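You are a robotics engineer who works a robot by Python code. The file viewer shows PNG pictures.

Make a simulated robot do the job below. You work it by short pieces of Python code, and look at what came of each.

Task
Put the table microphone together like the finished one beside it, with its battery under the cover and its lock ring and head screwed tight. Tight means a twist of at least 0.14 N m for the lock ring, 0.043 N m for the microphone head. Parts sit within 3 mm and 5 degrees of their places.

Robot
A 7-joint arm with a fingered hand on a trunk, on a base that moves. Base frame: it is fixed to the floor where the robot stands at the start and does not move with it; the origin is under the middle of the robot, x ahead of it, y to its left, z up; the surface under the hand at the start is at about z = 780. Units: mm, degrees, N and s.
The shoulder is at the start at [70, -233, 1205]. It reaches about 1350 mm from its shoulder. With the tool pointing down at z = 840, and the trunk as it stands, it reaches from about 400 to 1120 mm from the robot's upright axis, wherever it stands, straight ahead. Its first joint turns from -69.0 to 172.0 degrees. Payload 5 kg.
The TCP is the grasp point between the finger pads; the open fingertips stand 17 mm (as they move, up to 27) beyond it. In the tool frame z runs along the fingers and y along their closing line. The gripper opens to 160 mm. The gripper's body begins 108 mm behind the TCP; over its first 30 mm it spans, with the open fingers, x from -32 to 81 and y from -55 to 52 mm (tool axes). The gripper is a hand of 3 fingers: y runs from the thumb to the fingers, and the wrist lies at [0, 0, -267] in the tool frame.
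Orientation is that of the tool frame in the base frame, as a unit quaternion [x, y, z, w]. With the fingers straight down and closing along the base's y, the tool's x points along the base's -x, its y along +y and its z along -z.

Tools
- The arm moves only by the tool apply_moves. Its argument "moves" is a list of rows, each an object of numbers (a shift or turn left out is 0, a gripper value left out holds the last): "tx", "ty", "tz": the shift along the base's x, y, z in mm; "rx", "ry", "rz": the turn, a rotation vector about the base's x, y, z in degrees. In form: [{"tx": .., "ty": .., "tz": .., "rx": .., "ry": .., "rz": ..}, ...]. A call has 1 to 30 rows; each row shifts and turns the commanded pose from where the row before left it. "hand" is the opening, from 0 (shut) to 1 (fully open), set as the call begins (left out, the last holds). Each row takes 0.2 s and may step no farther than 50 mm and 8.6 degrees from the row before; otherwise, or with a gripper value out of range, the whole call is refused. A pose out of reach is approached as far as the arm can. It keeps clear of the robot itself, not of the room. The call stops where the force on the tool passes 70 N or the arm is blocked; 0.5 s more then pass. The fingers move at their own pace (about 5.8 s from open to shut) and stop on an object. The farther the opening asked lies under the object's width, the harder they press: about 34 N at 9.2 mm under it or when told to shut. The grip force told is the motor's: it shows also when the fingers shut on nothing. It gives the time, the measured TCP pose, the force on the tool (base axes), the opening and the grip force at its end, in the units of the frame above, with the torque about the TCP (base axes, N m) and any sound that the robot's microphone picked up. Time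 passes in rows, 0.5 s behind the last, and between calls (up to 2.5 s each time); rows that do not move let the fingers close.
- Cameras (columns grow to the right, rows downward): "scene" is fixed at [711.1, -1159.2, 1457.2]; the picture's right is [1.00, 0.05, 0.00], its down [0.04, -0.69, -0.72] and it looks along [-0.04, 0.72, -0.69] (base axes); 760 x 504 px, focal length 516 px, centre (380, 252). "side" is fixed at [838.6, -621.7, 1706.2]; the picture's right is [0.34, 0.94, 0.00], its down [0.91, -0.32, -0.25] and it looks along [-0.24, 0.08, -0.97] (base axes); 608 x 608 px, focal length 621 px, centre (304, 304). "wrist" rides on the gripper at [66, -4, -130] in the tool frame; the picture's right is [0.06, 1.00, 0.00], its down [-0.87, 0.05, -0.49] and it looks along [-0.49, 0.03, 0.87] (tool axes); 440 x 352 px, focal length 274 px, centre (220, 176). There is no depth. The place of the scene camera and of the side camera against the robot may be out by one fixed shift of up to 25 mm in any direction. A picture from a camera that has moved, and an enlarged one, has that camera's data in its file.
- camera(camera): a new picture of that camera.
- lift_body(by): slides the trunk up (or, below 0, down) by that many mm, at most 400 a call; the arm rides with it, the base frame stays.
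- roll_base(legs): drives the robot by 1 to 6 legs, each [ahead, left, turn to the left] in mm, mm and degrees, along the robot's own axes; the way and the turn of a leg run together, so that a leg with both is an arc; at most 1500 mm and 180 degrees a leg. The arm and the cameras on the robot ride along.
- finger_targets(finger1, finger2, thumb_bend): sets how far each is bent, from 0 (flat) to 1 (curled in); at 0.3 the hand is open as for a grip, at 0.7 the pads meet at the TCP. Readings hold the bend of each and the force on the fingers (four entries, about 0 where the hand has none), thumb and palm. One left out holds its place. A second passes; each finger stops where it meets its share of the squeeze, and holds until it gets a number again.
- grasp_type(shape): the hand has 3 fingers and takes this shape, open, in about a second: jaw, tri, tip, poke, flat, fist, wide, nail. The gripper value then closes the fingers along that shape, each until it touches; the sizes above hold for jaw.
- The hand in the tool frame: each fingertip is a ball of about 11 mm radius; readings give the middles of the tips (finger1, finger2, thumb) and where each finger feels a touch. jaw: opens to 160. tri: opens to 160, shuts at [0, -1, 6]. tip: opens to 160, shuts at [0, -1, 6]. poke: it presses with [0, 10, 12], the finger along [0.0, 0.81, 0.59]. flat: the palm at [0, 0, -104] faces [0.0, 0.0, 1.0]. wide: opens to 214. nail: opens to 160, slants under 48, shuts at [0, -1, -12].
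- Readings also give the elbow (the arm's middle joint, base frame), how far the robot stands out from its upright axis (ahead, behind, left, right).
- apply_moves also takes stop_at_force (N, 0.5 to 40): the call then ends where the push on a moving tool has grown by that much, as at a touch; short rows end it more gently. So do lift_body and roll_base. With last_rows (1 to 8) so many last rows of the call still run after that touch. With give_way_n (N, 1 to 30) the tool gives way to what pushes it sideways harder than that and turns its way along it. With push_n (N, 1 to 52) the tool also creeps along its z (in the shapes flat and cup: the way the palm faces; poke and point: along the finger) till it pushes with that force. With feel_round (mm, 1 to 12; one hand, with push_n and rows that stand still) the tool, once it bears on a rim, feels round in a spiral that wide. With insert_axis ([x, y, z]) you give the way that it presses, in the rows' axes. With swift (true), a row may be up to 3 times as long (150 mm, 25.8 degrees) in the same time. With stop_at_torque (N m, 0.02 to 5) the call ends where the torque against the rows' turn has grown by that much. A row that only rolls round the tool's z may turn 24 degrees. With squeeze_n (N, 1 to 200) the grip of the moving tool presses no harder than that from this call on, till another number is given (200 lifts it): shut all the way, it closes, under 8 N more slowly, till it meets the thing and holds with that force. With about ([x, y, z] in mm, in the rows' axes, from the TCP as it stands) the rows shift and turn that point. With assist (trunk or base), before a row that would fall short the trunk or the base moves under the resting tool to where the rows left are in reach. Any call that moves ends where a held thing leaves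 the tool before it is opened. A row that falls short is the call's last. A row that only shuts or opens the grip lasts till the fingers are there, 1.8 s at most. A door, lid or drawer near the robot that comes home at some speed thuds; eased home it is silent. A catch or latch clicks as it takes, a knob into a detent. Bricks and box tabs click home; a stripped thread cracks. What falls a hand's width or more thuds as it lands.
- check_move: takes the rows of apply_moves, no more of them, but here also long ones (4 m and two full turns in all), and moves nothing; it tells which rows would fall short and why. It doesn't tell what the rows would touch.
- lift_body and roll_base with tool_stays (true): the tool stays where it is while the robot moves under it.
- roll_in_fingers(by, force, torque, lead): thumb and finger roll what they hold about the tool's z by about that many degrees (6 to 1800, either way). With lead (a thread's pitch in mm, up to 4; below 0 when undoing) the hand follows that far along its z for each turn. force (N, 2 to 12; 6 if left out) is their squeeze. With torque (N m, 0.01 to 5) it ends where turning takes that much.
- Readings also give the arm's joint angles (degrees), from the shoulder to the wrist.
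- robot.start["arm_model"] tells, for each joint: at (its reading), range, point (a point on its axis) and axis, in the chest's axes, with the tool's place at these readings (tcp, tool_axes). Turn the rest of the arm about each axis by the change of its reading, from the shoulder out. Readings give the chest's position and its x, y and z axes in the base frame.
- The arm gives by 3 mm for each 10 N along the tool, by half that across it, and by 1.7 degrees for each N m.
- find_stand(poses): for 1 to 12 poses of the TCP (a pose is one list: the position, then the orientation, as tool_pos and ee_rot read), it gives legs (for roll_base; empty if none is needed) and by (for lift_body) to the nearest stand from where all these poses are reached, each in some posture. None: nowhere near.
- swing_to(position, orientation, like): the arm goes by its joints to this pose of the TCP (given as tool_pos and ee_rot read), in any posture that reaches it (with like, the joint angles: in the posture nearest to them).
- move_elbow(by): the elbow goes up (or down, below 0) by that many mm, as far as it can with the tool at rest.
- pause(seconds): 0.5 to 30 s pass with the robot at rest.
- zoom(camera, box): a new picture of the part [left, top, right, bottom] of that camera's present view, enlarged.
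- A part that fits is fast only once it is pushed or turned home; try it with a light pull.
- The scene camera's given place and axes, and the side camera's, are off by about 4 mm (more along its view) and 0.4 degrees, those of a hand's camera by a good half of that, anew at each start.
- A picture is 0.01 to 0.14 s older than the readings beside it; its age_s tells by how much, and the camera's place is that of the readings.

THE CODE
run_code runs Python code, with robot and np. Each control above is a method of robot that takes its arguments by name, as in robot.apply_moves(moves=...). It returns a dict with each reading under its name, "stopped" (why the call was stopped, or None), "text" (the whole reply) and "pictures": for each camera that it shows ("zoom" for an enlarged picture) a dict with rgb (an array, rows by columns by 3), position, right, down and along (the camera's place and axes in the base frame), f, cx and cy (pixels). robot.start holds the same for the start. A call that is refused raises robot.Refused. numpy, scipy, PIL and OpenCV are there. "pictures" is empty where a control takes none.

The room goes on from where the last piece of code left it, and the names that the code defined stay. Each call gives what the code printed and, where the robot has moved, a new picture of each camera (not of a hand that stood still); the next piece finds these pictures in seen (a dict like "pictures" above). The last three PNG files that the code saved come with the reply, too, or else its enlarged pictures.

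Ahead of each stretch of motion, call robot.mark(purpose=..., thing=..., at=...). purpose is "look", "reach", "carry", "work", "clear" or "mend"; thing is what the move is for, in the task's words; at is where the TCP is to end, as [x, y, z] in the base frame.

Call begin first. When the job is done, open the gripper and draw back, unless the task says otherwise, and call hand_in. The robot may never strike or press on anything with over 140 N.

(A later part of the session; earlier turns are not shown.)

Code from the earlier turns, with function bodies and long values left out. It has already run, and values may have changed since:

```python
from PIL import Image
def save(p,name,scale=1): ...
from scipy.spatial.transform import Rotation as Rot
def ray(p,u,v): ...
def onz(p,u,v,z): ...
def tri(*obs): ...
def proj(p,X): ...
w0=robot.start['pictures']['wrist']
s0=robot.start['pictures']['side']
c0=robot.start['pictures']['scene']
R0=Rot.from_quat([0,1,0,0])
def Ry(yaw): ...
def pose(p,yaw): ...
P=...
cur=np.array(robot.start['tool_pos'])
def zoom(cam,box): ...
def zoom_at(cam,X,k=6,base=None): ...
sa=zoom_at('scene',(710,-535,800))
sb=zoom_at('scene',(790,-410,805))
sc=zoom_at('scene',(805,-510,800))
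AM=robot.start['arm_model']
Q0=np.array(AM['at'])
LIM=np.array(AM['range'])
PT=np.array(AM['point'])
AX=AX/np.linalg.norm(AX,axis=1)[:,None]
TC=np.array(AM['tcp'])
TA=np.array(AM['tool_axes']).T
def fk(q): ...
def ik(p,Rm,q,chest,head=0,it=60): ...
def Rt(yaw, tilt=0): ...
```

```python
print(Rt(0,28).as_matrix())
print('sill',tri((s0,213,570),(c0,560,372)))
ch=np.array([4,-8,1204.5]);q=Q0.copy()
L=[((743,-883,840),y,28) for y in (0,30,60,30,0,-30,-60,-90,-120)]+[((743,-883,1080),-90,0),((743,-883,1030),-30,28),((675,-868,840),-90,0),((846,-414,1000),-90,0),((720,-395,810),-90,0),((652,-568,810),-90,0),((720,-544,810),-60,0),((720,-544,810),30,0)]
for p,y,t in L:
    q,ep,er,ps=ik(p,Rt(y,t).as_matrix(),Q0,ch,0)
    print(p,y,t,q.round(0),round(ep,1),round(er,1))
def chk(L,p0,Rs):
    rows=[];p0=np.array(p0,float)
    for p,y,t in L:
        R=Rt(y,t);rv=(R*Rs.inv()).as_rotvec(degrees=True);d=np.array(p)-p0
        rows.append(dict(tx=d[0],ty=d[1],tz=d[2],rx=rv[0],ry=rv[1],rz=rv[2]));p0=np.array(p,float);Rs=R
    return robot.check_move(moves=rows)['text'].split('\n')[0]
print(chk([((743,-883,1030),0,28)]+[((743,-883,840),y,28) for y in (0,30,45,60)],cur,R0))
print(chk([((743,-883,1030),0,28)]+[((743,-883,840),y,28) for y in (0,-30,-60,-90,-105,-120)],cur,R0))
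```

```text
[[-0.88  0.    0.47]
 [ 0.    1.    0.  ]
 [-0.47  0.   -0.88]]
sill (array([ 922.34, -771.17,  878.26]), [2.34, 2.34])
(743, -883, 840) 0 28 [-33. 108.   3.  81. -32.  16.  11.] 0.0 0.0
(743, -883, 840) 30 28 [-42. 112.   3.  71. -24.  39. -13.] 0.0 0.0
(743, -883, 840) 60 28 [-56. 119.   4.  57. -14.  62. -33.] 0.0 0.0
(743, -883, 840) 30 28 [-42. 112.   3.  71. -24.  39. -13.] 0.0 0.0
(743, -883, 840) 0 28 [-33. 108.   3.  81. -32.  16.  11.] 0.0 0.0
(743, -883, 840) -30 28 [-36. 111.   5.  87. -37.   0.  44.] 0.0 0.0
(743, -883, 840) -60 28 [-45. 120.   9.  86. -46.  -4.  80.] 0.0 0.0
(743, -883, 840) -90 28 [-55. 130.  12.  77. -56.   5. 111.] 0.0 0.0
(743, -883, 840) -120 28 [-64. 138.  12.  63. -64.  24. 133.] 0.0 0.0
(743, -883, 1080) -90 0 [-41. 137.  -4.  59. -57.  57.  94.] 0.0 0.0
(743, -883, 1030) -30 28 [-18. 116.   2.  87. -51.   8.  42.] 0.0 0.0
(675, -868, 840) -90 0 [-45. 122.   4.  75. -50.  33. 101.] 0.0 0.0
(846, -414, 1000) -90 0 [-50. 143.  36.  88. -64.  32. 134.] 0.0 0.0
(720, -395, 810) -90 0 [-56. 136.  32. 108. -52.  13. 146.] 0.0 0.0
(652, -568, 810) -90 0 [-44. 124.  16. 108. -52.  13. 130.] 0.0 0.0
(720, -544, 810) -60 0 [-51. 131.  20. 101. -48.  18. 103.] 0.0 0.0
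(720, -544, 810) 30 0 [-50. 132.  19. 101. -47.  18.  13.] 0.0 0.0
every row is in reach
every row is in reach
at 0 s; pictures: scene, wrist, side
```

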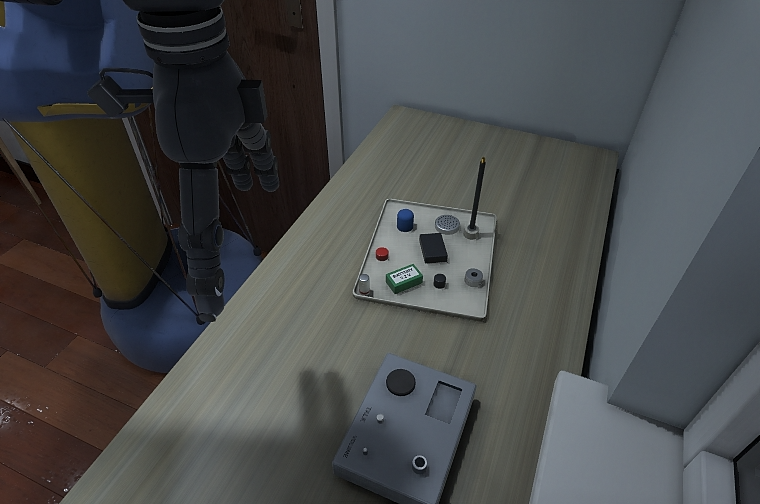

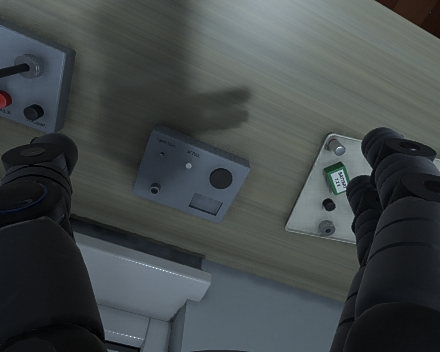

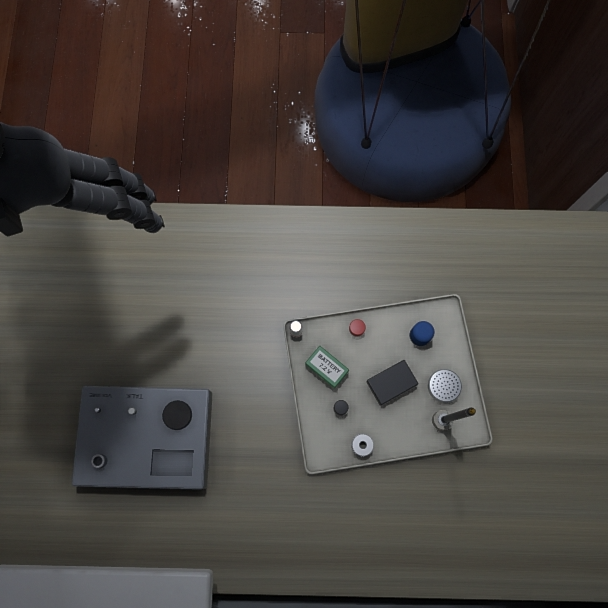

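```python
PIC={}
PIC['sc_a']=sa;PIC['sc_b']=sb;PIC['sc_c']=sc
F0=dict(socket=(743,-883,841),talk=(692,-823,834),vol=(675,-868,835),spk=(718,-766,830),pocket=(777,-791,823),head=(652,-568,815),red=(679,-481,800),knob=(781,-545,803),ring=(841,-535,805),grille=(802,-390,802),stemtop=(847,-414,960),blue=(720,-395,810),cover=(772,-462,806),batt=(720,-544,809))
PIC['sd_sock']=zoom_at('side',(708,-862,835));PIC['sd_pock']=zoom_at('side',(748,-780,825))
PIC['sc_sock']=zoom_at('scene',(708,-862,835));PIC['sc_pock']=zoom_at('scene',(748,-780,825))
PIC['sd_a']=zoom_at('side',(705,-530,808));PIC['sd_b']=zoom_at('side',(780,-420,805));PIC['sd_c']=zoom_at('side',(805,-500,805))
PIC['w0_sock']=zoom_at('wrist',(708,-862,842),base=w0,k=5);PIC['w0_pock']=zoom_at('wrist',(748,-783,832),base=w0,k=5)
PIC['w0_batt']=zoom('wrist',[300,135,400,215])
print(PIC['w0_sock']['position'],PIC['w0_sock']['along'])
def mont(keys,name,scale=1):
    ims=[Image.fromarray((PIC[k] if isinstance(k,str) else k)['rgb']) for k in keys]
    ims=[i.resize((int(i.width*scale),int(i.height*scale)),Image.LANCZOS) for i in ims]
    M=Image.new('RGB',(sum(i.width for i in ims),max(i.height for i in ims)));x=0
    for i in ims: M.paste(i,(x,0));x+=i.width
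    M.save(name)
mont(['w0_sock','w0_pock','w0_batt'],'a.png');mont(['sd_sock','sd_pock'],'b.png');mont(['sc_sock','sc_pock'],'c.png')
```

```text
[ 492.7 -786.8 1234.6] [ 0.49  0.03 -0.87]
at 0 s; pictures: a.png, b.png, c.png
```

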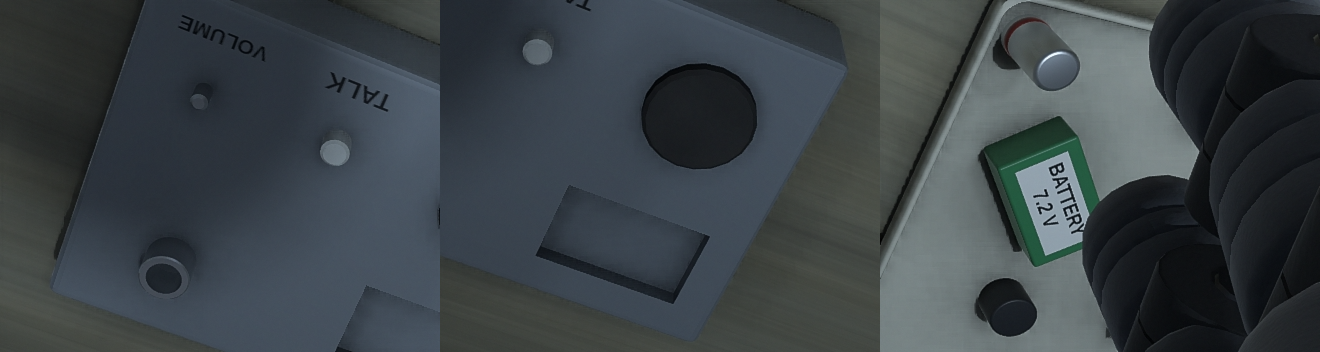

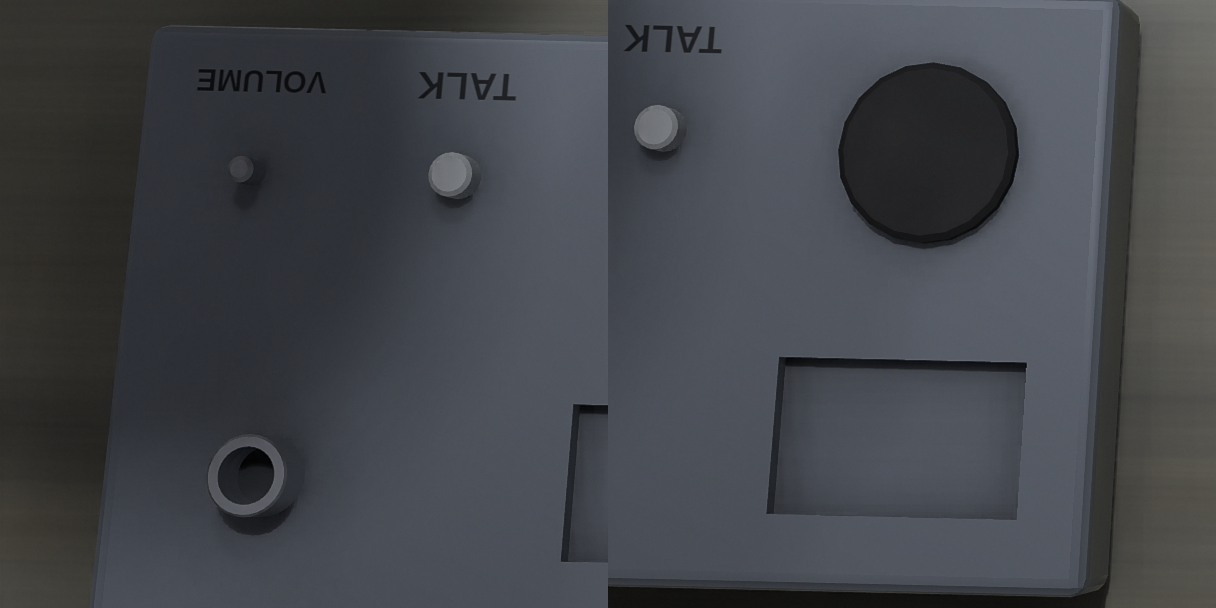

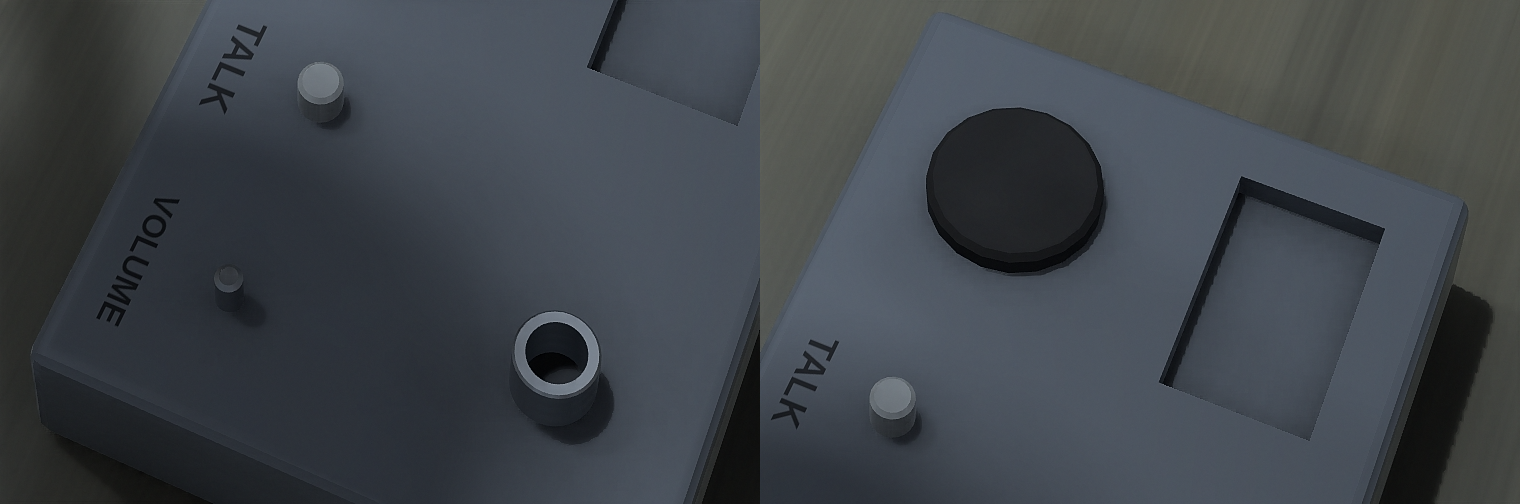

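```python
from scipy.spatial.transform import Slerp
ST=dict(p=np.array(robot.start['tool_pos'],float),R=Rot.from_quat(robot.start['ee_rot']),last=robot.start)
def show(r):
    R=Rot.from_quat(r['ee_rot']);e=(R*R0.inv()).as_euler('ZYX',degrees=True)
    skip=('pictures','text','tool_pos','ee_rot','elbow','trunk travel left (down, up)','robot x, y, heading','stands out','chest position','chest axes')
    print('pos',r['tool_pos'],'yaw,tilt,roll',np.array([e[0],-e[1],e[2]]),'cmd',ST['p'],{k:v for k,v in r.items() if k not in skip})
def sync(r):
    ST['p']=np.array(r['tool_pos'],float);ST['R']=Rot.from_quat(r['ee_rot'])
def rows_from(poses):
    rows=[];p0=ST['p'];Ra=ST['R']
    for p,R in poses:
        d=p-p0;rv=(R*Ra.inv()).as_rotvec(degrees=True)
        rows.append(dict(tx=float(d[0]),ty=float(d[1]),tz=float(d[2]),rx=float(rv[0]),ry=float(rv[1]),rz=float(rv[2])));p0=p;Ra=R
    return rows
def plan(wps,step=40,astep=8,blend=30,ease=True,nmin=1):
    P=[ST['p']]+[np.array(w[0],float) for w in wps];Rs=[ST['R']]
    for w in wps: Rs.append(w[1] if w[1] is not None else Rs[-1])
    s=[0]
    for i in range(1,len(P)):
        s.append(s[-1]+max(np.linalg.norm(P[i]-P[i-1]),np.degrees((Rs[i]*Rs[i-1].inv()).magnitude())*step/astep,1e-3))
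    s=np.array(s);P=np.array(P);sl=Slerp(s,Rot.concatenate(Rs))
    lin=lambda u:np.array([np.interp(u,s,P[:,k]) for k in range(3)])
    def at(u):
        for i in range(1,len(s)-1):
            b=min(blend,(s[i]-s[i-1])/2,(s[i+1]-s[i])/2)
            if b>0 and abs(u-s[i])<b:
                t=(u-s[i]+b)/(2*b);return (1-t)**2*lin(s[i]-b)+2*t*(1-t)*P[i]+t*t*lin(s[i]+b)
        return lin(u)
    n=max(nmin,int(np.ceil(s[-1]/step)))
    while True:
        w=np.ones(n)
        if ease and n>=3:
            w=np.minimum(1,np.minimum((np.arange(n)+1)/2.5,(n-np.arange(n)-0.3)/2.7))
        if s[-1]*w.max()/w.sum()<=step*1.001:break
        n+=1
    us=np.minimum(np.cumsum(w)/w.sum()*s[-1],s[-1])
    return [(at(u),sl(u)) for u in us]
def run(poses,still=0,quiet=False,**kw):
    poses=list(poses)
    poses+= [poses[-1] if poses else (ST['p'],ST['R'])]*still
    while poses:
        part,poses=poses[:30],poses[30:]
        r=robot.apply_moves(moves=rows_from(part),**kw)
        ST['p'],ST['R']=part[-1];ST['last']=r
        if r['stopped'] or 'push_n' in kw or 'give_way_n' in kw: sync(r)
        if r['stopped']: break
    if not quiet: show(r)
    return r
def go(wps,step=40,astep=8,blend=30,ease=True,nmin=1,**kw): return run(plan(wps,step,astep,blend,ease,nmin),**kw)
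def mark(purpose,thing,at): robot.mark(purpose=purpose,thing=thing,at=[float(a) for a in at])
mark('look','finished microphone',(650,-760,1104))
r=go([((650,-760,1104),Rt(-90))])
w1=r['pictures']['wrist']
```

```text
pos [646.8, -757.9, 1106.7] yaw,tilt,roll [-90.16  -0.16  -0.  ] cmd [ 650. -760. 1104.] {'stopped': None, 'time_s': 4.0, 'wrist_force': [0.9, 0.1, 0.1], 'torque': [0.02, -0.01, 0.0], 'finger_gap': 160.0, 'finger_force': 0.0, 'shape': 'jaw', 'bend': [0.3, 0.3, 0.3], 'finger forces': [0.1, 0.0, 0.0, 0.1, 0.0, 0.0], 'fingertips': [[15.1, 90.5, 6.4], [-15.1, 90.6, 5.4], [-0.4, -92.1, 5.2]], 'joint angles': [-17.6, 129.9, 2.2, 88.0, -71.0, 38.1, 102.0], "joints allow a turn about the tool's z of": [70.0, -290.0]}
Traceback (most recent call last):
  File "code10", line 54, in <module>
    w1=r['pictures']['wrist']
       ~~~~~~~~~~~~~^^^^^^^^^
KeyError: 'wrist'
at 4 s; pictures: scene, wrist, side
```

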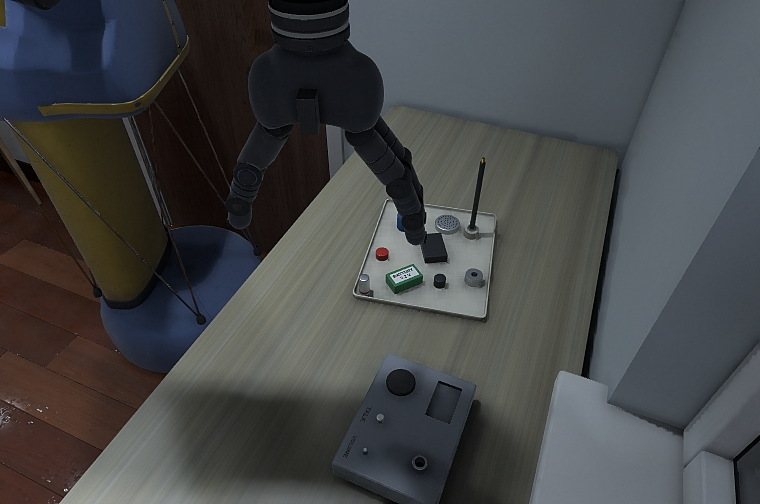

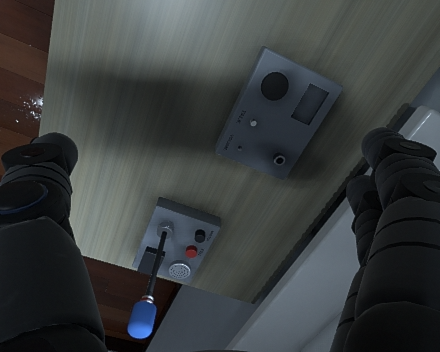

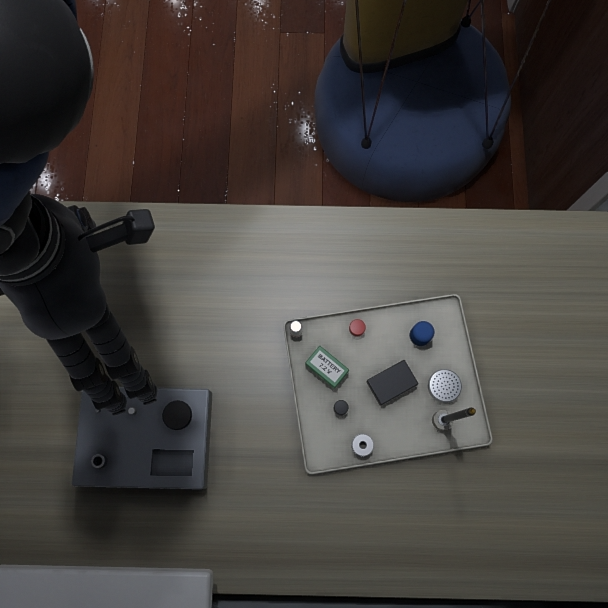

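```python
rr=robot.camera(camera='wrist');w1=rr['pictures']['wrist'];print(rr['text']);print(seen['wrist']['position'],w1['position'])
PIC['fin1']=zoom('wrist',[125,190,240,290]);PIC['fin2']=zoom('wrist',[100,275,190,347])
PIC['w1_sock']=zoom_at('wrist',(708,-862,842),base=w1,k=5);PIC['w1_pock']=zoom_at('wrist',(748,-783,832),base=w1,k=4.3)
print(PIC['fin1']['position'],PIC['w1_sock']['position'],PIC['w1_pock']['position'])
mont(['fin1','fin2'],'a.png',1.8);mont(['w1_sock','w1_pock'],'b.png',1.8)
```

```text
taken
[ 645.2 -692.3 1237.3] [ 645.2 -692.3 1237.3]
[ 645.2 -692.3 1237.3] [ 645.2 -692.3 1237.3] [ 645.2 -692.3 1237.3]
at 4 s; pictures: a.png, b.png
```

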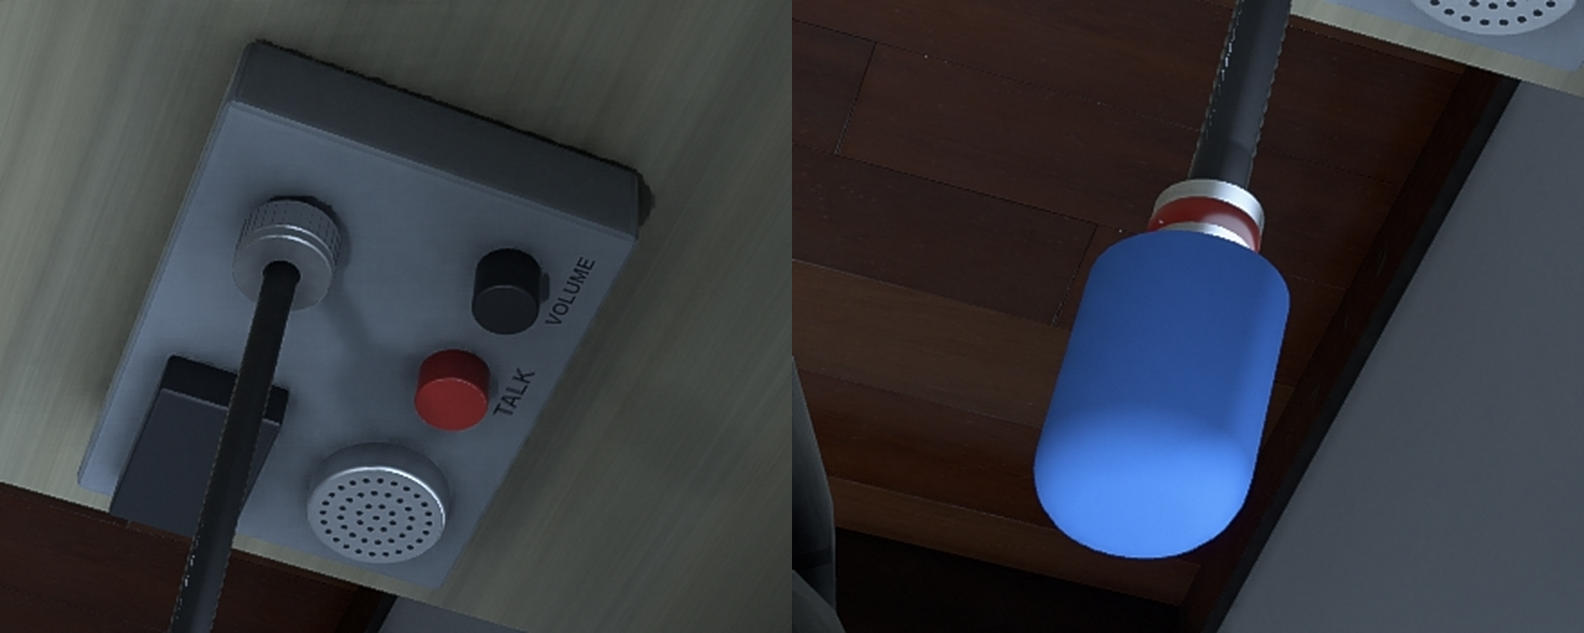

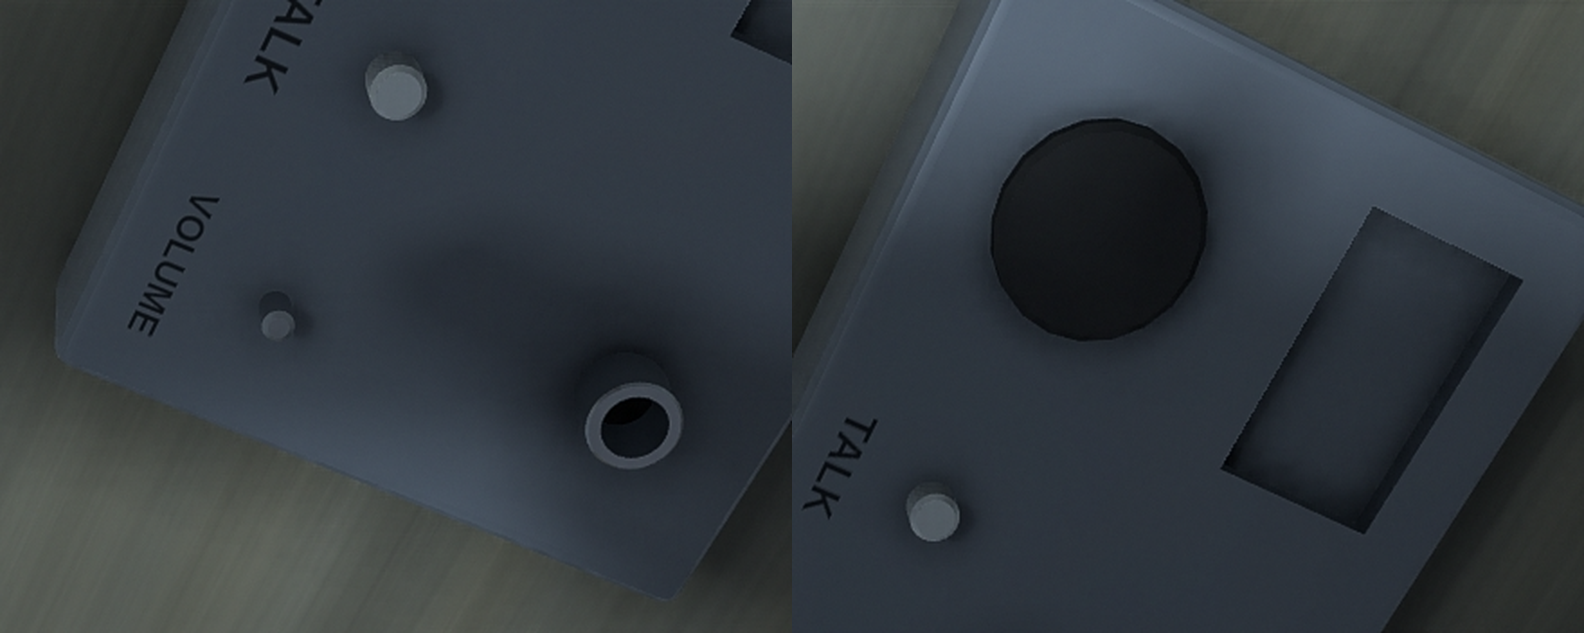

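```python
from scipy.optimize import least_squares
import cv2
OBS=[]
def ob(key,sc=1,off=0,**f):
    for n,(u,v) in f.items(): OBS.append((key,n,(u-off)/sc,v/sc))
ob('sd_sock',socket=(246,475.5),talk=(451,174.5),vol=(241,168.5),A=(573,404),D=(560.5,561))
ob('sd_pock',off=608,talk=(656.5,127),A=(779.5,357),B=(1027,363),C=(1017,520),D=(766.5,513.5))
ob('sc_sock',socket=(556.5,352.5),talk=(321,80),vol=(229,275),A=(587,68),D=(738,126))
ob('sc_pock',off=760,talk=(893,395),A=(1158.5,381.5),B=(1241.5,176.5),C=(1385.5,229),D=(1310,440))
ob('w0_sock',socket=(163.5,278.5),talk=(334.5,153),vol=(199.5,101.5),A=(366.5,286))
ob('w0_pock',off=440,talk=(537.5,52),A=(569.5,185),B=(709.5,236.5),C=(674,303.5),D=(536,255.5))
ob('w1_sock',sc=1.8,socket=(634.5,427),talk=(397,94),vol=(278,326),A=(730,36))
ob('w1_pock',sc=1.8,off=792,talk=(934,520),A=(1220,468),B=(1373,206),C=(1523,280),D=(1365,534))
ob('sc_a',sc=2,L1=(651,505),L2=(928,396),L3=(1007,493),L4=(727,605))
ob('w0_batt',off=880,L1=(1068,151),L4=(1015,175),L3=(1045,255))
ob('sc_b',sc=2,grille=(822.5,439))
ob('sc_c',sc=2,ring=(1022.5,592))
mont(['sd_a'],'a.png',1.7);mont(['sd_b'],'b.png',1.7);mont(['sd_c'],'c.png',1.7)
```

```text
at 4 s; pictures: a.png, b.png, c.png
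```

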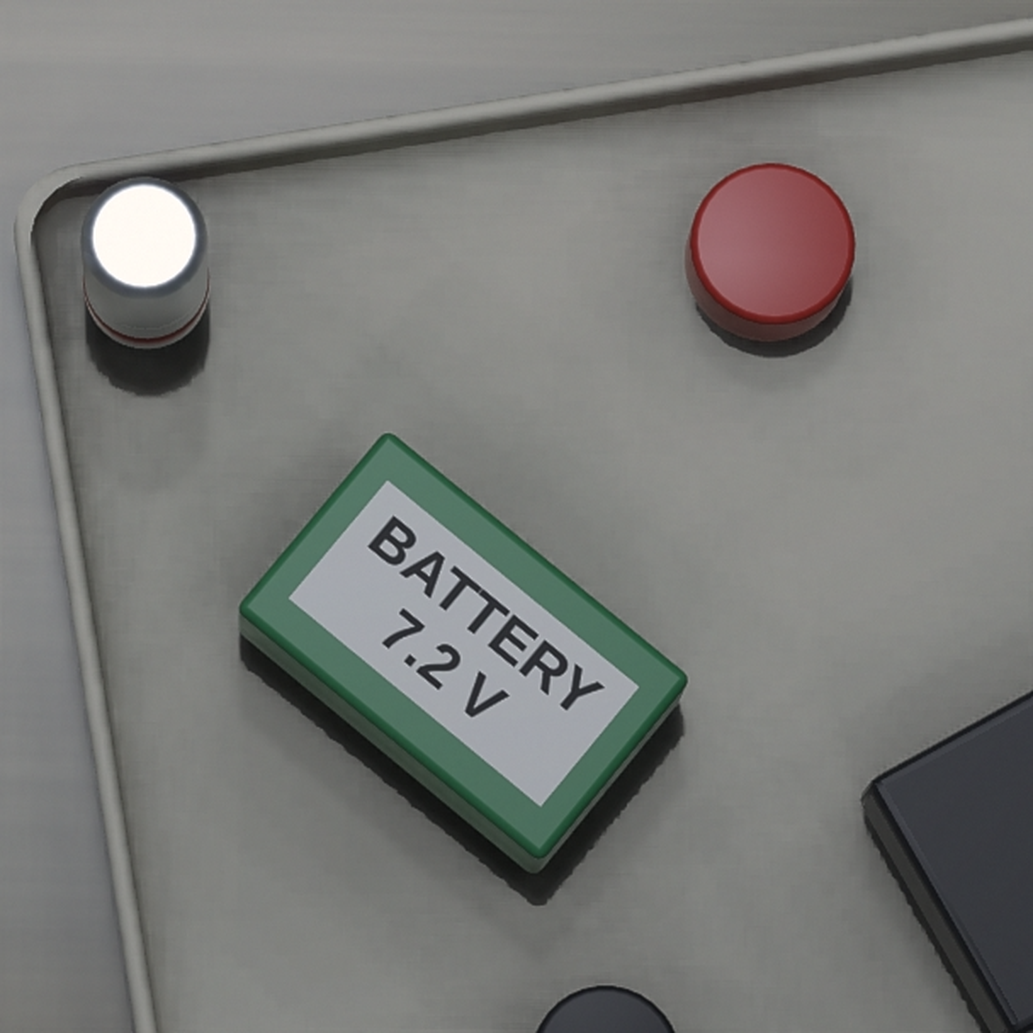

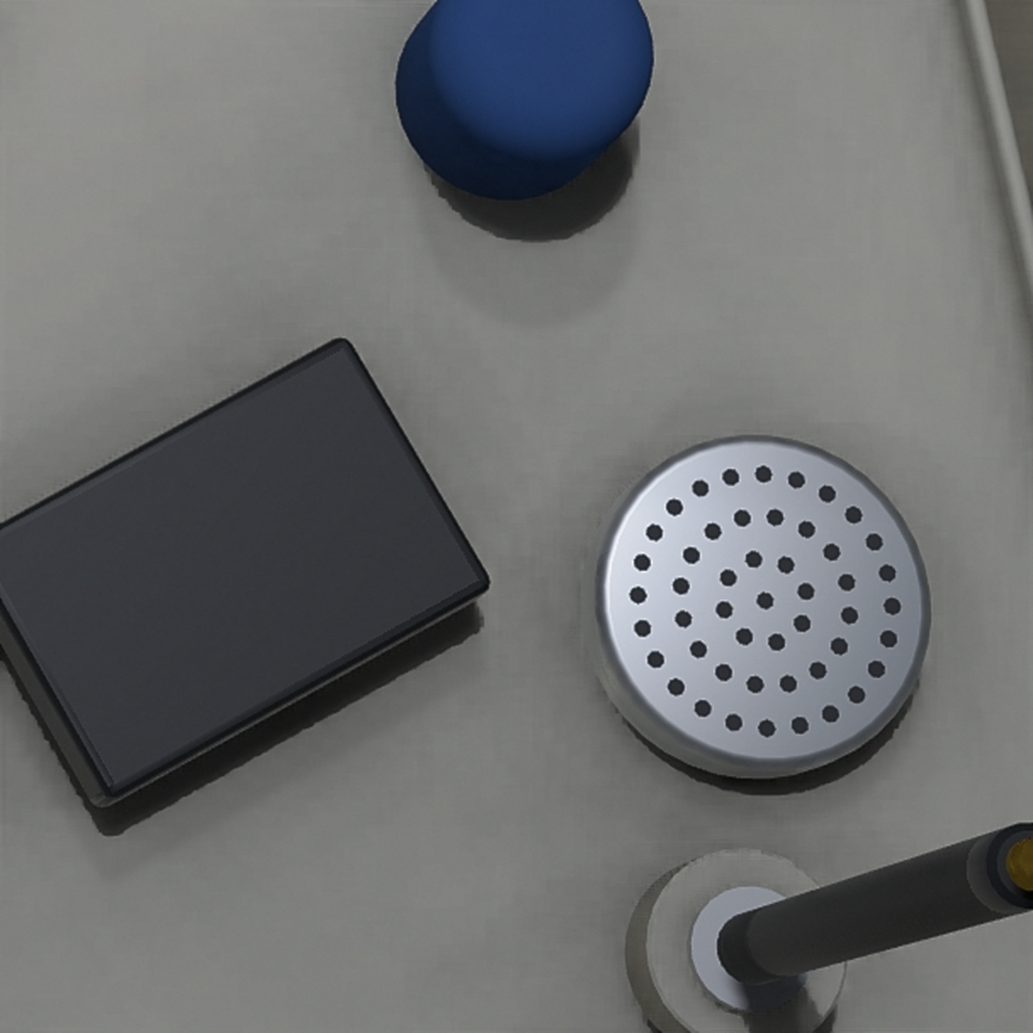

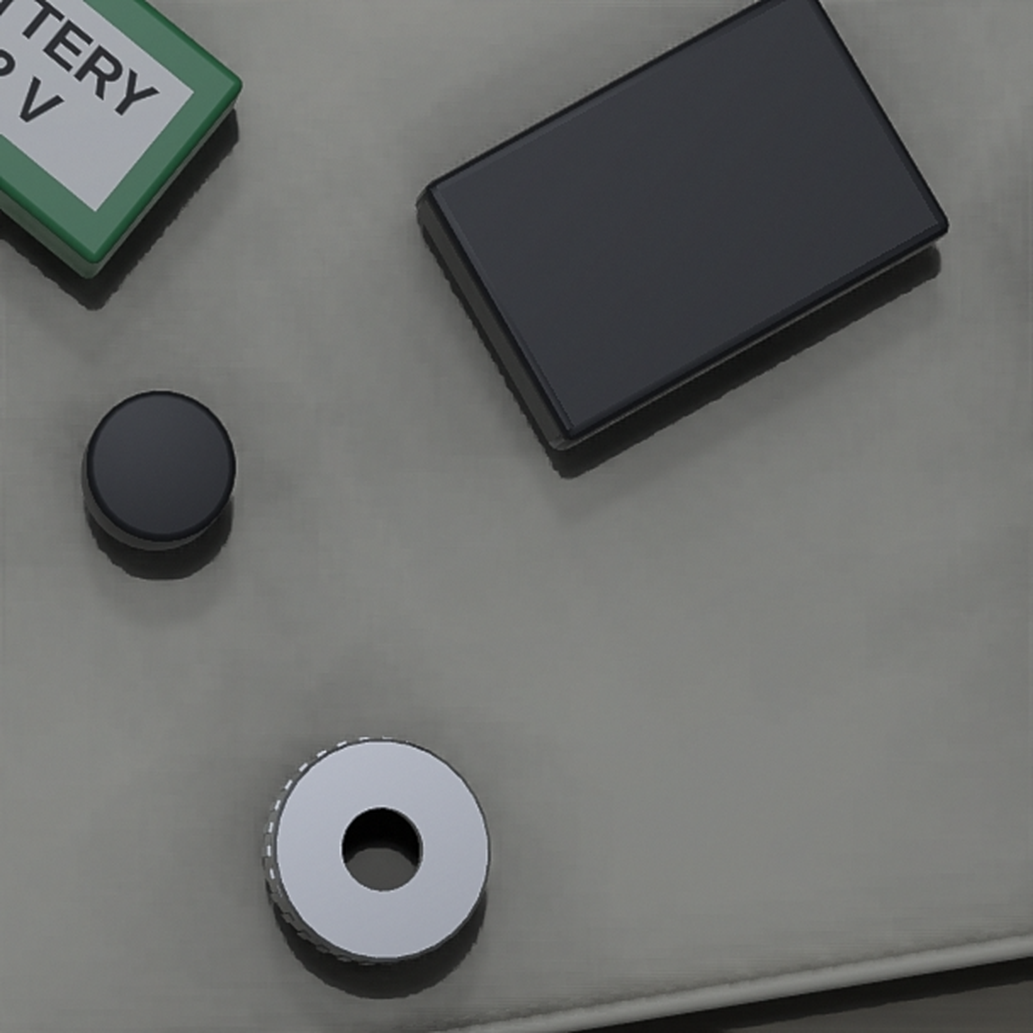

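```python
k17=1033/608
ob('sd_a',sc=k17,L1=(387,480),L2=(639,686),L3=(542,807),L4=(288.5,598.5))
ob('sd_b',sc=k17,grille=(765.5,600.5))
ob('sd_c',sc=k17,ring=(383,849.5),L2=(194,91),L3=(97,212))
CAL=dict(scene=np.zeros(6),side=np.zeros(6),wrist=np.zeros(6))
def camof(p):
    if np.linalg.norm(p['position']-c0['position'])<1: return 'scene'
    if np.linalg.norm(p['position']-s0['position'])<1: return 'side'
    return 'wrist'
def Rcam(p):
    M=np.array([p['right'],p['down'],p['along']]).T;U,S,V=np.linalg.svd(M);return U@V
def cor(p,cal=None,extra=None):
    if isinstance(p,str): p=PIC[p]
    c=(cal or CAL)[camof(p)];M=Rcam(p)
    pos=p['position']+M@c[:3];M=M@Rot.from_rotvec(c[3:6],degrees=True).as_matrix()
    if extra is not None:
        pos=pos+extra[:3];M=Rot.from_rotvec(extra[3:],degrees=True).as_matrix()@M
    q=dict(p);q.update(position=pos,right=M[:,0],down=M[:,1],along=M[:,2]);return q
FE={}
LEVEL=[['A','B','C','D'],['L1','L2','L3','L4']]
def BA(verbose=True,sp=0.15,sr=0.02):
    names=sorted({o[1] for o in OBS if len({tuple(PIC[x[0]]['position']) for x in OBS if x[1]==o[1]})>1})
    obs=[o for o in OBS if o[1] in names]
    keys=sorted({o[0] for o in obs})
    views=sorted({tuple(PIC[k]['position']) for k in keys if camof(PIC[k])=='wrist'})
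    X0=[FE.get(n,tri(*[(cor(k),u,v) for k,m,u,v in obs if m==n])[0]) for n in names]
    nb=21+6*len(views)
    x0=np.r_[CAL['scene'],CAL['side'],CAL['wrist'],np.zeros(3+6*len(views)),np.ravel(X0)]
    Ms,Md=Rcam(c0),Rcam(s0)
    def res(x):
        cal=dict(scene=x[:6],side=x[6:12],wrist=x[12:18]);sh=x[18:21];E=x[21:nb].reshape(-1,6);X=dict(zip(names,x[nb:].reshape(-1,3)))
        cs={k:cor(k,cal,E[views.index(tuple(PIC[k]['position']))] if camof(PIC[k])=='wrist' else None) for k in keys}
        r=[(proj(cs[k],X[n])-(u,v))/0.6 for k,n,u,v in obs]
        r+=[(x[:3]-Ms.T@sh)/[3,3,6],(x[6:9]-Md.T@sh)/[3,3,6],x[3:6]/0.3,x[9:12]/0.3,x[12:15]/[1.6,1.6,3],x[15:18]/0.18,sh/15,(E/[sp,sp,sp,sr,sr,sr]).ravel()]
        for g in LEVEL:
            z=np.array([X[n][2] for n in g if n in X]);r.append((z-z.mean())/0.05)
        return np.concatenate(r)
    s=least_squares(res,x0,loss='soft_l1',f_scale=2);x=s.x
    sd=np.sqrt(np.diag(np.linalg.inv(s.jac.T@s.jac)))
    CAL.update(scene=x[:6],side=x[6:12],wrist=x[12:18]);FE.update(zip(names,x[nb:].reshape(-1,3)))
    e=s.fun[:2*len(obs)].reshape(-1,2)*0.6
    print('rms px',np.sqrt((e**2).mean()),CAL,'sd wrist',sd[12:18],'shift',x[18:21])
    for o,ee in zip(obs,e):
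        if np.linalg.norm(ee)>1.5: print('  big',o,ee)
    if verbose:
        print(x[21:nb].reshape(-1,6))
        for i,n in enumerate(names): print(n,FE[n],'+-',sd[nb+3*i:nb+3*i+3])
BA()
```

```text
rms px 0.42793379858535446 {'scene': array([ 7.18, 10.91,  9.45, -0.01,  0.39, -0.16]), 'side': array([ 1.66, 13.54, 15.02, -0.26, -0.27, -0.43]), 'wrist': array([-0.15, -1.14, -3.07, -0.18, -0.01,  0.07])} sd wrist [0.99 1.45 2.71 0.12 0.12 0.14] shift [  8.35  -1.1  -14.83]
  big ('w0_batt', 'L4', 135.0, 175.0) [ 0.18 -1.8 ]
[[-0.01 -0.01  0.08  0.   -0.01  0.  ]
 [ 0.    0.01 -0.08  0.    0.   -0.  ]]
A [ 764.17 -815.98  816.98] +- [1.29 0.47 4.19]
B [ 783.92 -763.07  816.97] +- [1.46 0.67 4.2 ]
C [ 816.28 -775.01  816.96] +- [1.73 0.68 4.2 ]
D [ 796.55 -827.99  816.98] +- [1.56 0.55 4.2 ]
L1 [ 707.85 -553.25  803.46] +- [1.06 2.31 4.36]
L2 [ 747.05 -529.52  803.47] +- [1.36 2.52 4.36]
L3 [ 758.51 -548.2   803.45] +- [1.41 2.36 4.36]
L4 [ 719.31 -571.99  803.47] +- [1.1  2.14 4.36]
grille [ 813.88 -399.05  795.39] +- [2.04 3.82 4.68]
ring [ 853.08 -540.5   800.84] +- [2.18 2.48 4.47]
socket [ 756.42 -886.17  830.97] +- [1.25 0.74 4.1 ]
talk [ 706.17 -826.9   825.41] +- [0.81 0.37 4.11]
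vol [ 689.43 -871.64  826.27] +- [0.7  0.57 4.11]
at 4 s; pictures: none, as the robot has not moved
```

```python
def T(*o): return tri(*[(cor(k),u/s,v/s) for k,u,v,s in o])
print('knob',T(('sd_c',161,466,k17),('sc_c',612,634,2)))
print('red',T(('sd_a',772.5,243,k17),('sc_a',562,223,2)))
print('head',T(('sd_a',144.5,235,k17),('sc_a',347,532,2)))
def crop(p,X,half,scale,gam=1.0):
    u,v=proj(p,X);im=Image.fromarray((255*(p['rgb']/255.)**gam).astype(np.uint8))
    l,t=int(u-half),int(v-half)
    im=im.crop((l,t,l+2*half,t+2*half)).resize((int(2*half*scale),)*2,Image.BICUBIC)
    q=dict(p);q.update(rgb=np.array(im),f=p['f']*scale,cx=(p['cx']-l)*scale,cy=(p['cy']-t)*scale);return q
def bright(p,g=0.6):
    q=dict(p);q['rgb']=(255*(p['rgb']/255.)**g).astype(np.uint8);return q
f1=zoom('scene',[195,150,295,240]);f2=zoom('scene',[360,160,460,250]);f3=zoom('side',[40,320,170,430])
mont([bright(f1),bright(f2)],'a.png');mont([bright(f3)],'b.png')
```

```text
knob (array([ 794.25, -551.4 ,  800.04]), [0.06, 0.06])
red (array([ 692.21, -488.65,  795.93]), [0.04, 0.04])
head (array([ 666.29, -575.  ,  818.34]), [0.12, 0.12])
at 4 s; pictures: a.png, b.png
```

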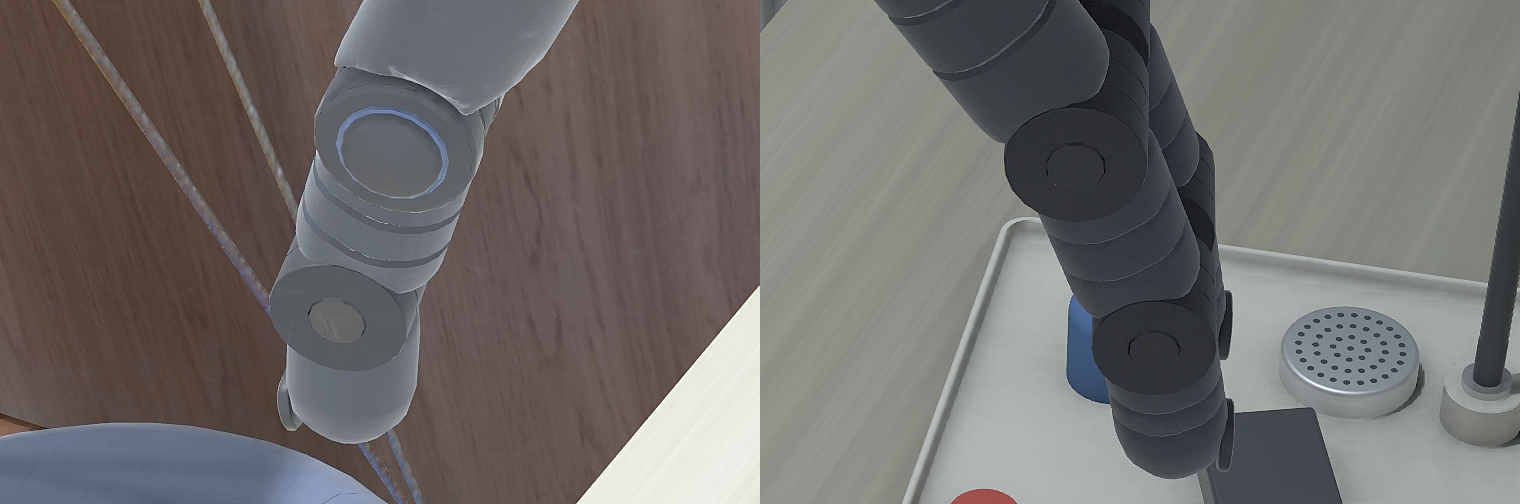

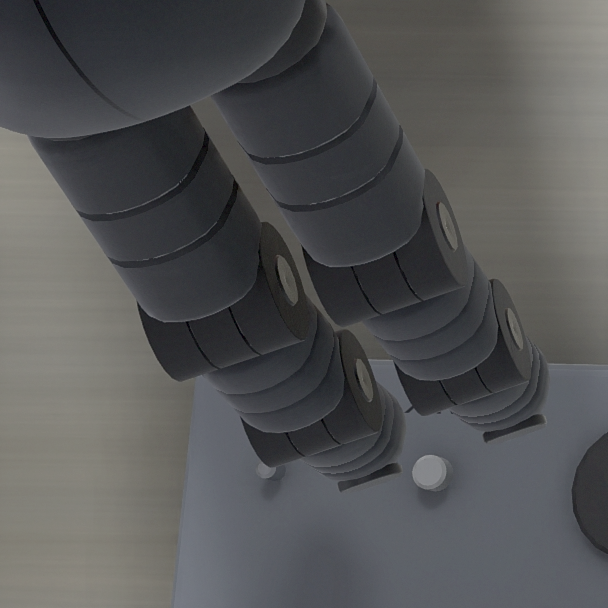

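```python
from scipy.ndimage import map_coordinates,gaussian_filter
from scipy.spatial import ConvexHull
TH=np.linspace(0,2*np.pi,120,endpoint=False)
def cyl_pts(m):
    # m: x,y,z (bottom centre), r,h,f (top fillet), ax, ay (lean of the top toward +x,+y, degrees)
    a=np.array([np.tan(np.radians(m.get('ax',0))),np.tan(np.radians(m.get('ay',0))),1.]);a/=np.linalg.norm(a)
    e1=np.cross([0,1,0],a);e1/=np.linalg.norm(e1);e2=np.cross(a,e1);f=m.get('f',0)
    prof=[(m['r'],0)]+[(m['r']-f+f*np.cos(t),m['h']-f+f*np.sin(t)) for t in np.linspace(0,np.pi/2,7)]
    c=np.array([m['x'],m['y'],m['z']])
    return np.vstack([c+a*z+r*(np.outer(np.cos(TH),e1)+np.outer(np.sin(TH),e2)) for r,z in prof])
def projN(p,X):
    d=X-p['position'];w=d@p['along']
    return np.c_[p['cx']+p['f']*(d@p['right'])/w,p['cy']+p['f']*(d@p['down'])/w]
def hull_samples(uv,n=120):
    h=uv[ConvexHull(uv).vertices];h2=np.vstack([h,h[:1]]);d=np.diff(h2,axis=0);L=np.linalg.norm(d,axis=1);s=np.r_[0,np.cumsum(L)]
    u=(np.arange(n)+.5)/n*s[-1];i=np.searchsorted(s,u)-1
    P=h2[i]+d[i]*((u-s[i])/L[i])[:,None];N=np.c_[d[i,1],-d[i,0]]/L[i][:,None]
    return P,N
def edge_search(p,P,N,w):
    if '_g' not in p: p['_g']=gaussian_filter(np.sqrt(p['rgb'].astype(float)+4),(0.6,0.6,0))
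    g=p['_g'];t=np.arange(-w-1,w+1.01,0.25)
    U=P[:,None,:]+N[:,None,:]*t[None,:,None]
    v=np.stack([map_coordinates(g[...,c],[U[...,1]-.5,U[...,0]-.5],order=1,mode='nearest') for c in range(3)],-1)
    d=np.linalg.norm(v[:,8:]-v[:,:-8],axis=2);tt=t[4:-4]
    j=(d*np.exp(-0.5*(tt/(1.2*w))**2)).argmax(1);st=d[np.arange(len(j)),j]
    H,W=g.shape[:2];E=P+N*tt[j][:,None]
    ok=(j>0)&(j<len(tt)-1)&(E[:,0]>2)&(E[:,0]<W-2)&(E[:,1]>2)&(E[:,1]<H-2)&(st>0.35)
    return E,np.minimum(st,1.5)/1.5*ok
def fit(m,pics,free,model=cyl_pts,ws=(6,4,2.5,2),mask=None,prior=None):
    m=dict(m);pics=[cor(p) if isinstance(p,str) else p for p in pics]
    for w in ws:
        data=[]
        for i,p in enumerate(pics):
            P,N=hull_samples(projN(p,model(m)));E,wt=edge_search(p,P,N,w)
            if mask: wt=wt*mask(i,P,N)
            data.append((p,E,N,wt))
        def res(x):
            mm=dict(m);mm.update(zip(free,x));X=model(mm)
            r=[wt*((projN(p,X)@N.T).max(0)-(E*N).sum(1)) for p,E,N,wt in data]
            if prior: r.append(np.array([(mm[k]-a)/b for k,(a,b) in prior.items()]))
            return np.concatenate(r)
        s=least_squares(res,[m.get(k,0) for k in free],loss='cauchy',f_scale=0.7,diff_step=None);m.update(zip(free,map(float,s.x)))
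    m['inl']=round(float(np.mean([(wt>0).mean() for p,E,N,wt in data])),2);m['med']=float(np.median(abs(s.fun[s.fun!=0])))
    return m
def fm(m): return {k:round(v,2) for k,v in m.items()}
def overlay(ms,pics,name,model=cyl_pts,size=420,gam=0.7):
    out=[]
    if isinstance(ms,dict): ms=[ms]
    for p in pics:
        p=cor(p) if isinstance(p,str) else p
        X=np.vstack([model(m) for m in ms]);uv=projN(p,X);half=int(np.ptp(uv,axis=0).max()*0.75)+5
        q=crop(p,(X.min(0)+X.max(0))/2,half,size/(2*half),gam);im=q['rgb'].copy()
        for m in ms:
            P,N=hull_samples(projN(q,model(m)),70)
            for a in P: cv2.circle(im,(int((a[0]-.5)*16),int((a[1]-.5)*16)),12,(0,255,0),-1,cv2.LINE_AA,4)
        q['rgb']=im;out.append(q)
    if name: mont(out,name)
    return out
PIC['sd_d']=zoom_at('side',(735,-400,805));PIC['sd_e']=zoom_at('side',(846,-414,890));PIC['sc_e']=zoom_at('scene',(846,-414,885),k=5.2)
VIEW=dict(knob=['sd_c','sc_c'],red=['sd_a','sc_a'],head=['sd_a','sc_a'],ring=['sd_c','sc_c'],grille=['sd_b','sc_b'],blue=['sd_d','sc_b'])
M=dict(knob=dict(x=794.2,y=-551.4,z=781,r=11,h=19,f=1),red=dict(x=692.2,y=-488.6,z=781,r=12,h=15,f=1),head=dict(x=666.3,y=-575,z=781,r=9,h=37.5,f=2),ring=dict(x=853.1,y=-540.5,z=781,r=15.5,h=20,f=.5),grille=dict(x=813.9,y=-399,z=781,r=25,h=14,f=2),blue=dict(x=733,y=-404,z=781,r=16.5,h=37,f=8))
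ov=[]
for k in M:
    M[k]=fit(M[k],VIEW[k],['x','y','z','r','h']+(['f'] if k=='blue' else []));print(k,fm(M[k]));ov+=overlay(M[k],VIEW[k],None,size=350)
mont(ov[:4],'a.png');mont(ov[4:8],'b.png');mont(ov[8:],'c.png')
```

```text
knob {'x': 794.34, 'y': -551.42, 'z': 783.52, 'r': 10.39, 'h': 16.96, 'f': 1, 'inl': 0.99, 'med': 0.24}
red {'x': 692.29, 'y': -488.54, 'z': 783.2, 'r': 11.89, 'h': 12.85, 'f': 1, 'inl': 0.99, 'med': 0.22}
head {'x': 666.41, 'y': -575.25, 'z': 782.55, 'r': 8.98, 'h': 36.15, 'f': 2, 'inl': 0.95, 'med': 0.25}
ring {'x': 853.08, 'y': -540.8, 'z': 783.25, 'r': 14.58, 'h': 18.02, 'f': 0.5, 'inl': 0.95, 'med': 0.35}
grille {'x': 813.96, 'y': -399.08, 'z': 783.5, 'r': 23.72, 'h': 11.92, 'f': 2, 'inl': 0.89, 'med': 0.2}
blue {'x': 732.62, 'y': -403.84, 'z': 783.69, 'r': 15.89, 'h': 36.55, 'f': 9.08, 'inl': 1.0, 'med': 0.23}
at 4 s; pictures: a.png, b.png, c.png
```

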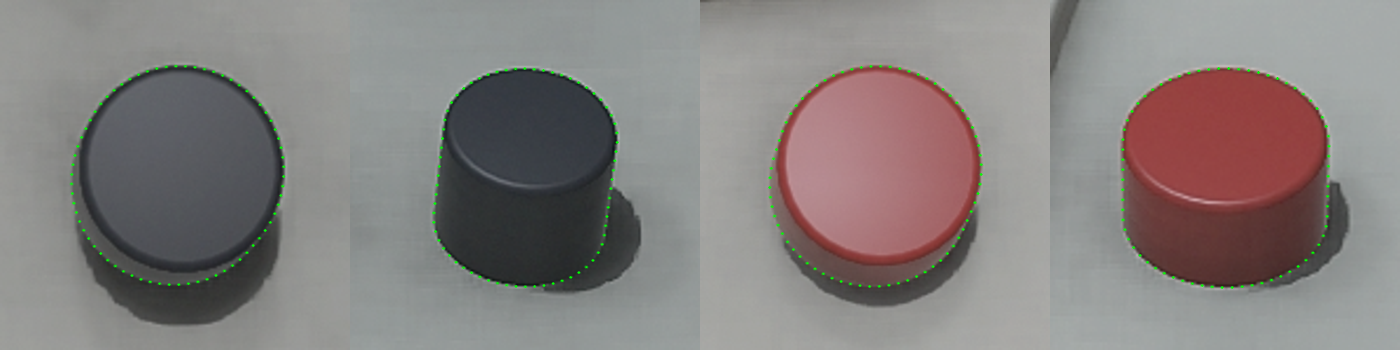

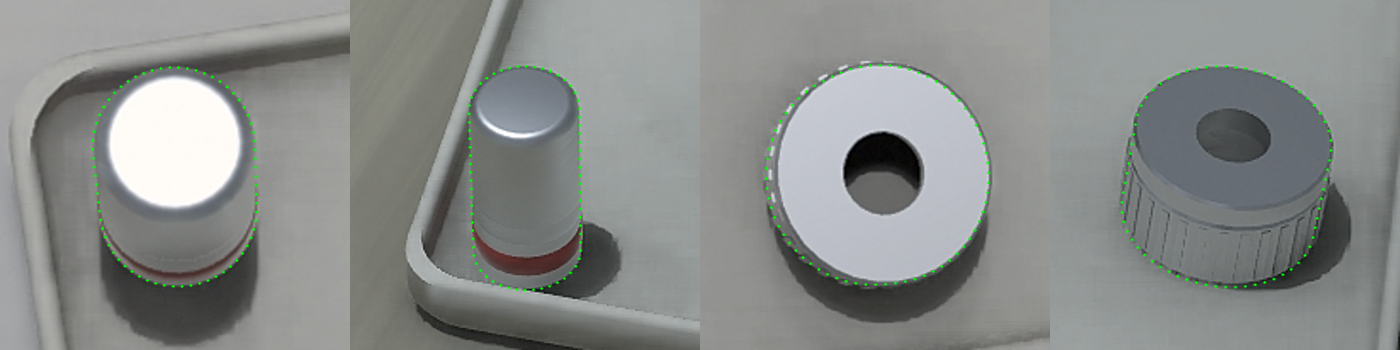

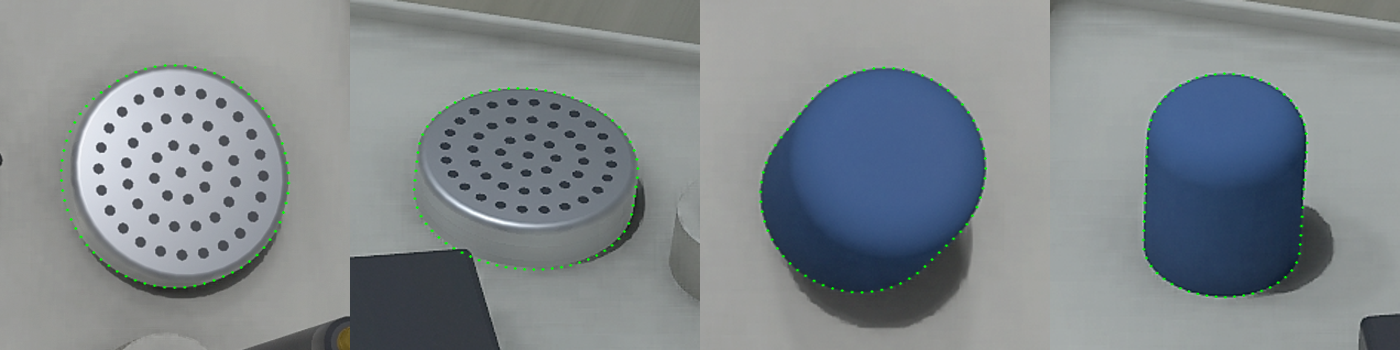

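```python
mark('reach','volume knob',(791,-551.4,802))
r=go([((791,-551.4,930),Rt(-90)),((791,-551.4,865),None)],step=30,blend=60,hand=0.25)
```

```text
pos [789.6, -550.1, 869.0] yaw,tilt,roll [-90.16  -0.16  -0.  ] cmd [ 791.  -551.4  865. ] {'stopped': None, 'time_s': 7.4, 'wrist_force': [0.6, 0.7, 0.0], 'torque': [-0.05, 0.0, 0.0], 'finger_gap': 40.1, 'finger_force': 0.1, 'shape': 'jaw', 'bend': [0.6, 0.6, 0.6], 'finger forces': [0.1, 0.0, 0.0, 0.0, 0.0, 0.1], 'fingertips': [[15.0, 30.4, 6.1], [-15.0, 30.6, 5.3], [0.1, -31.6, 4.9]], 'joint angles': [-50.1, 135.2, 23.4, 92.4, -52.9, 25.3, 130.0], "joints allow a turn about the tool's z of": [50.0, -310.0]}
at 7 s; pictures: scene, wrist, side
```

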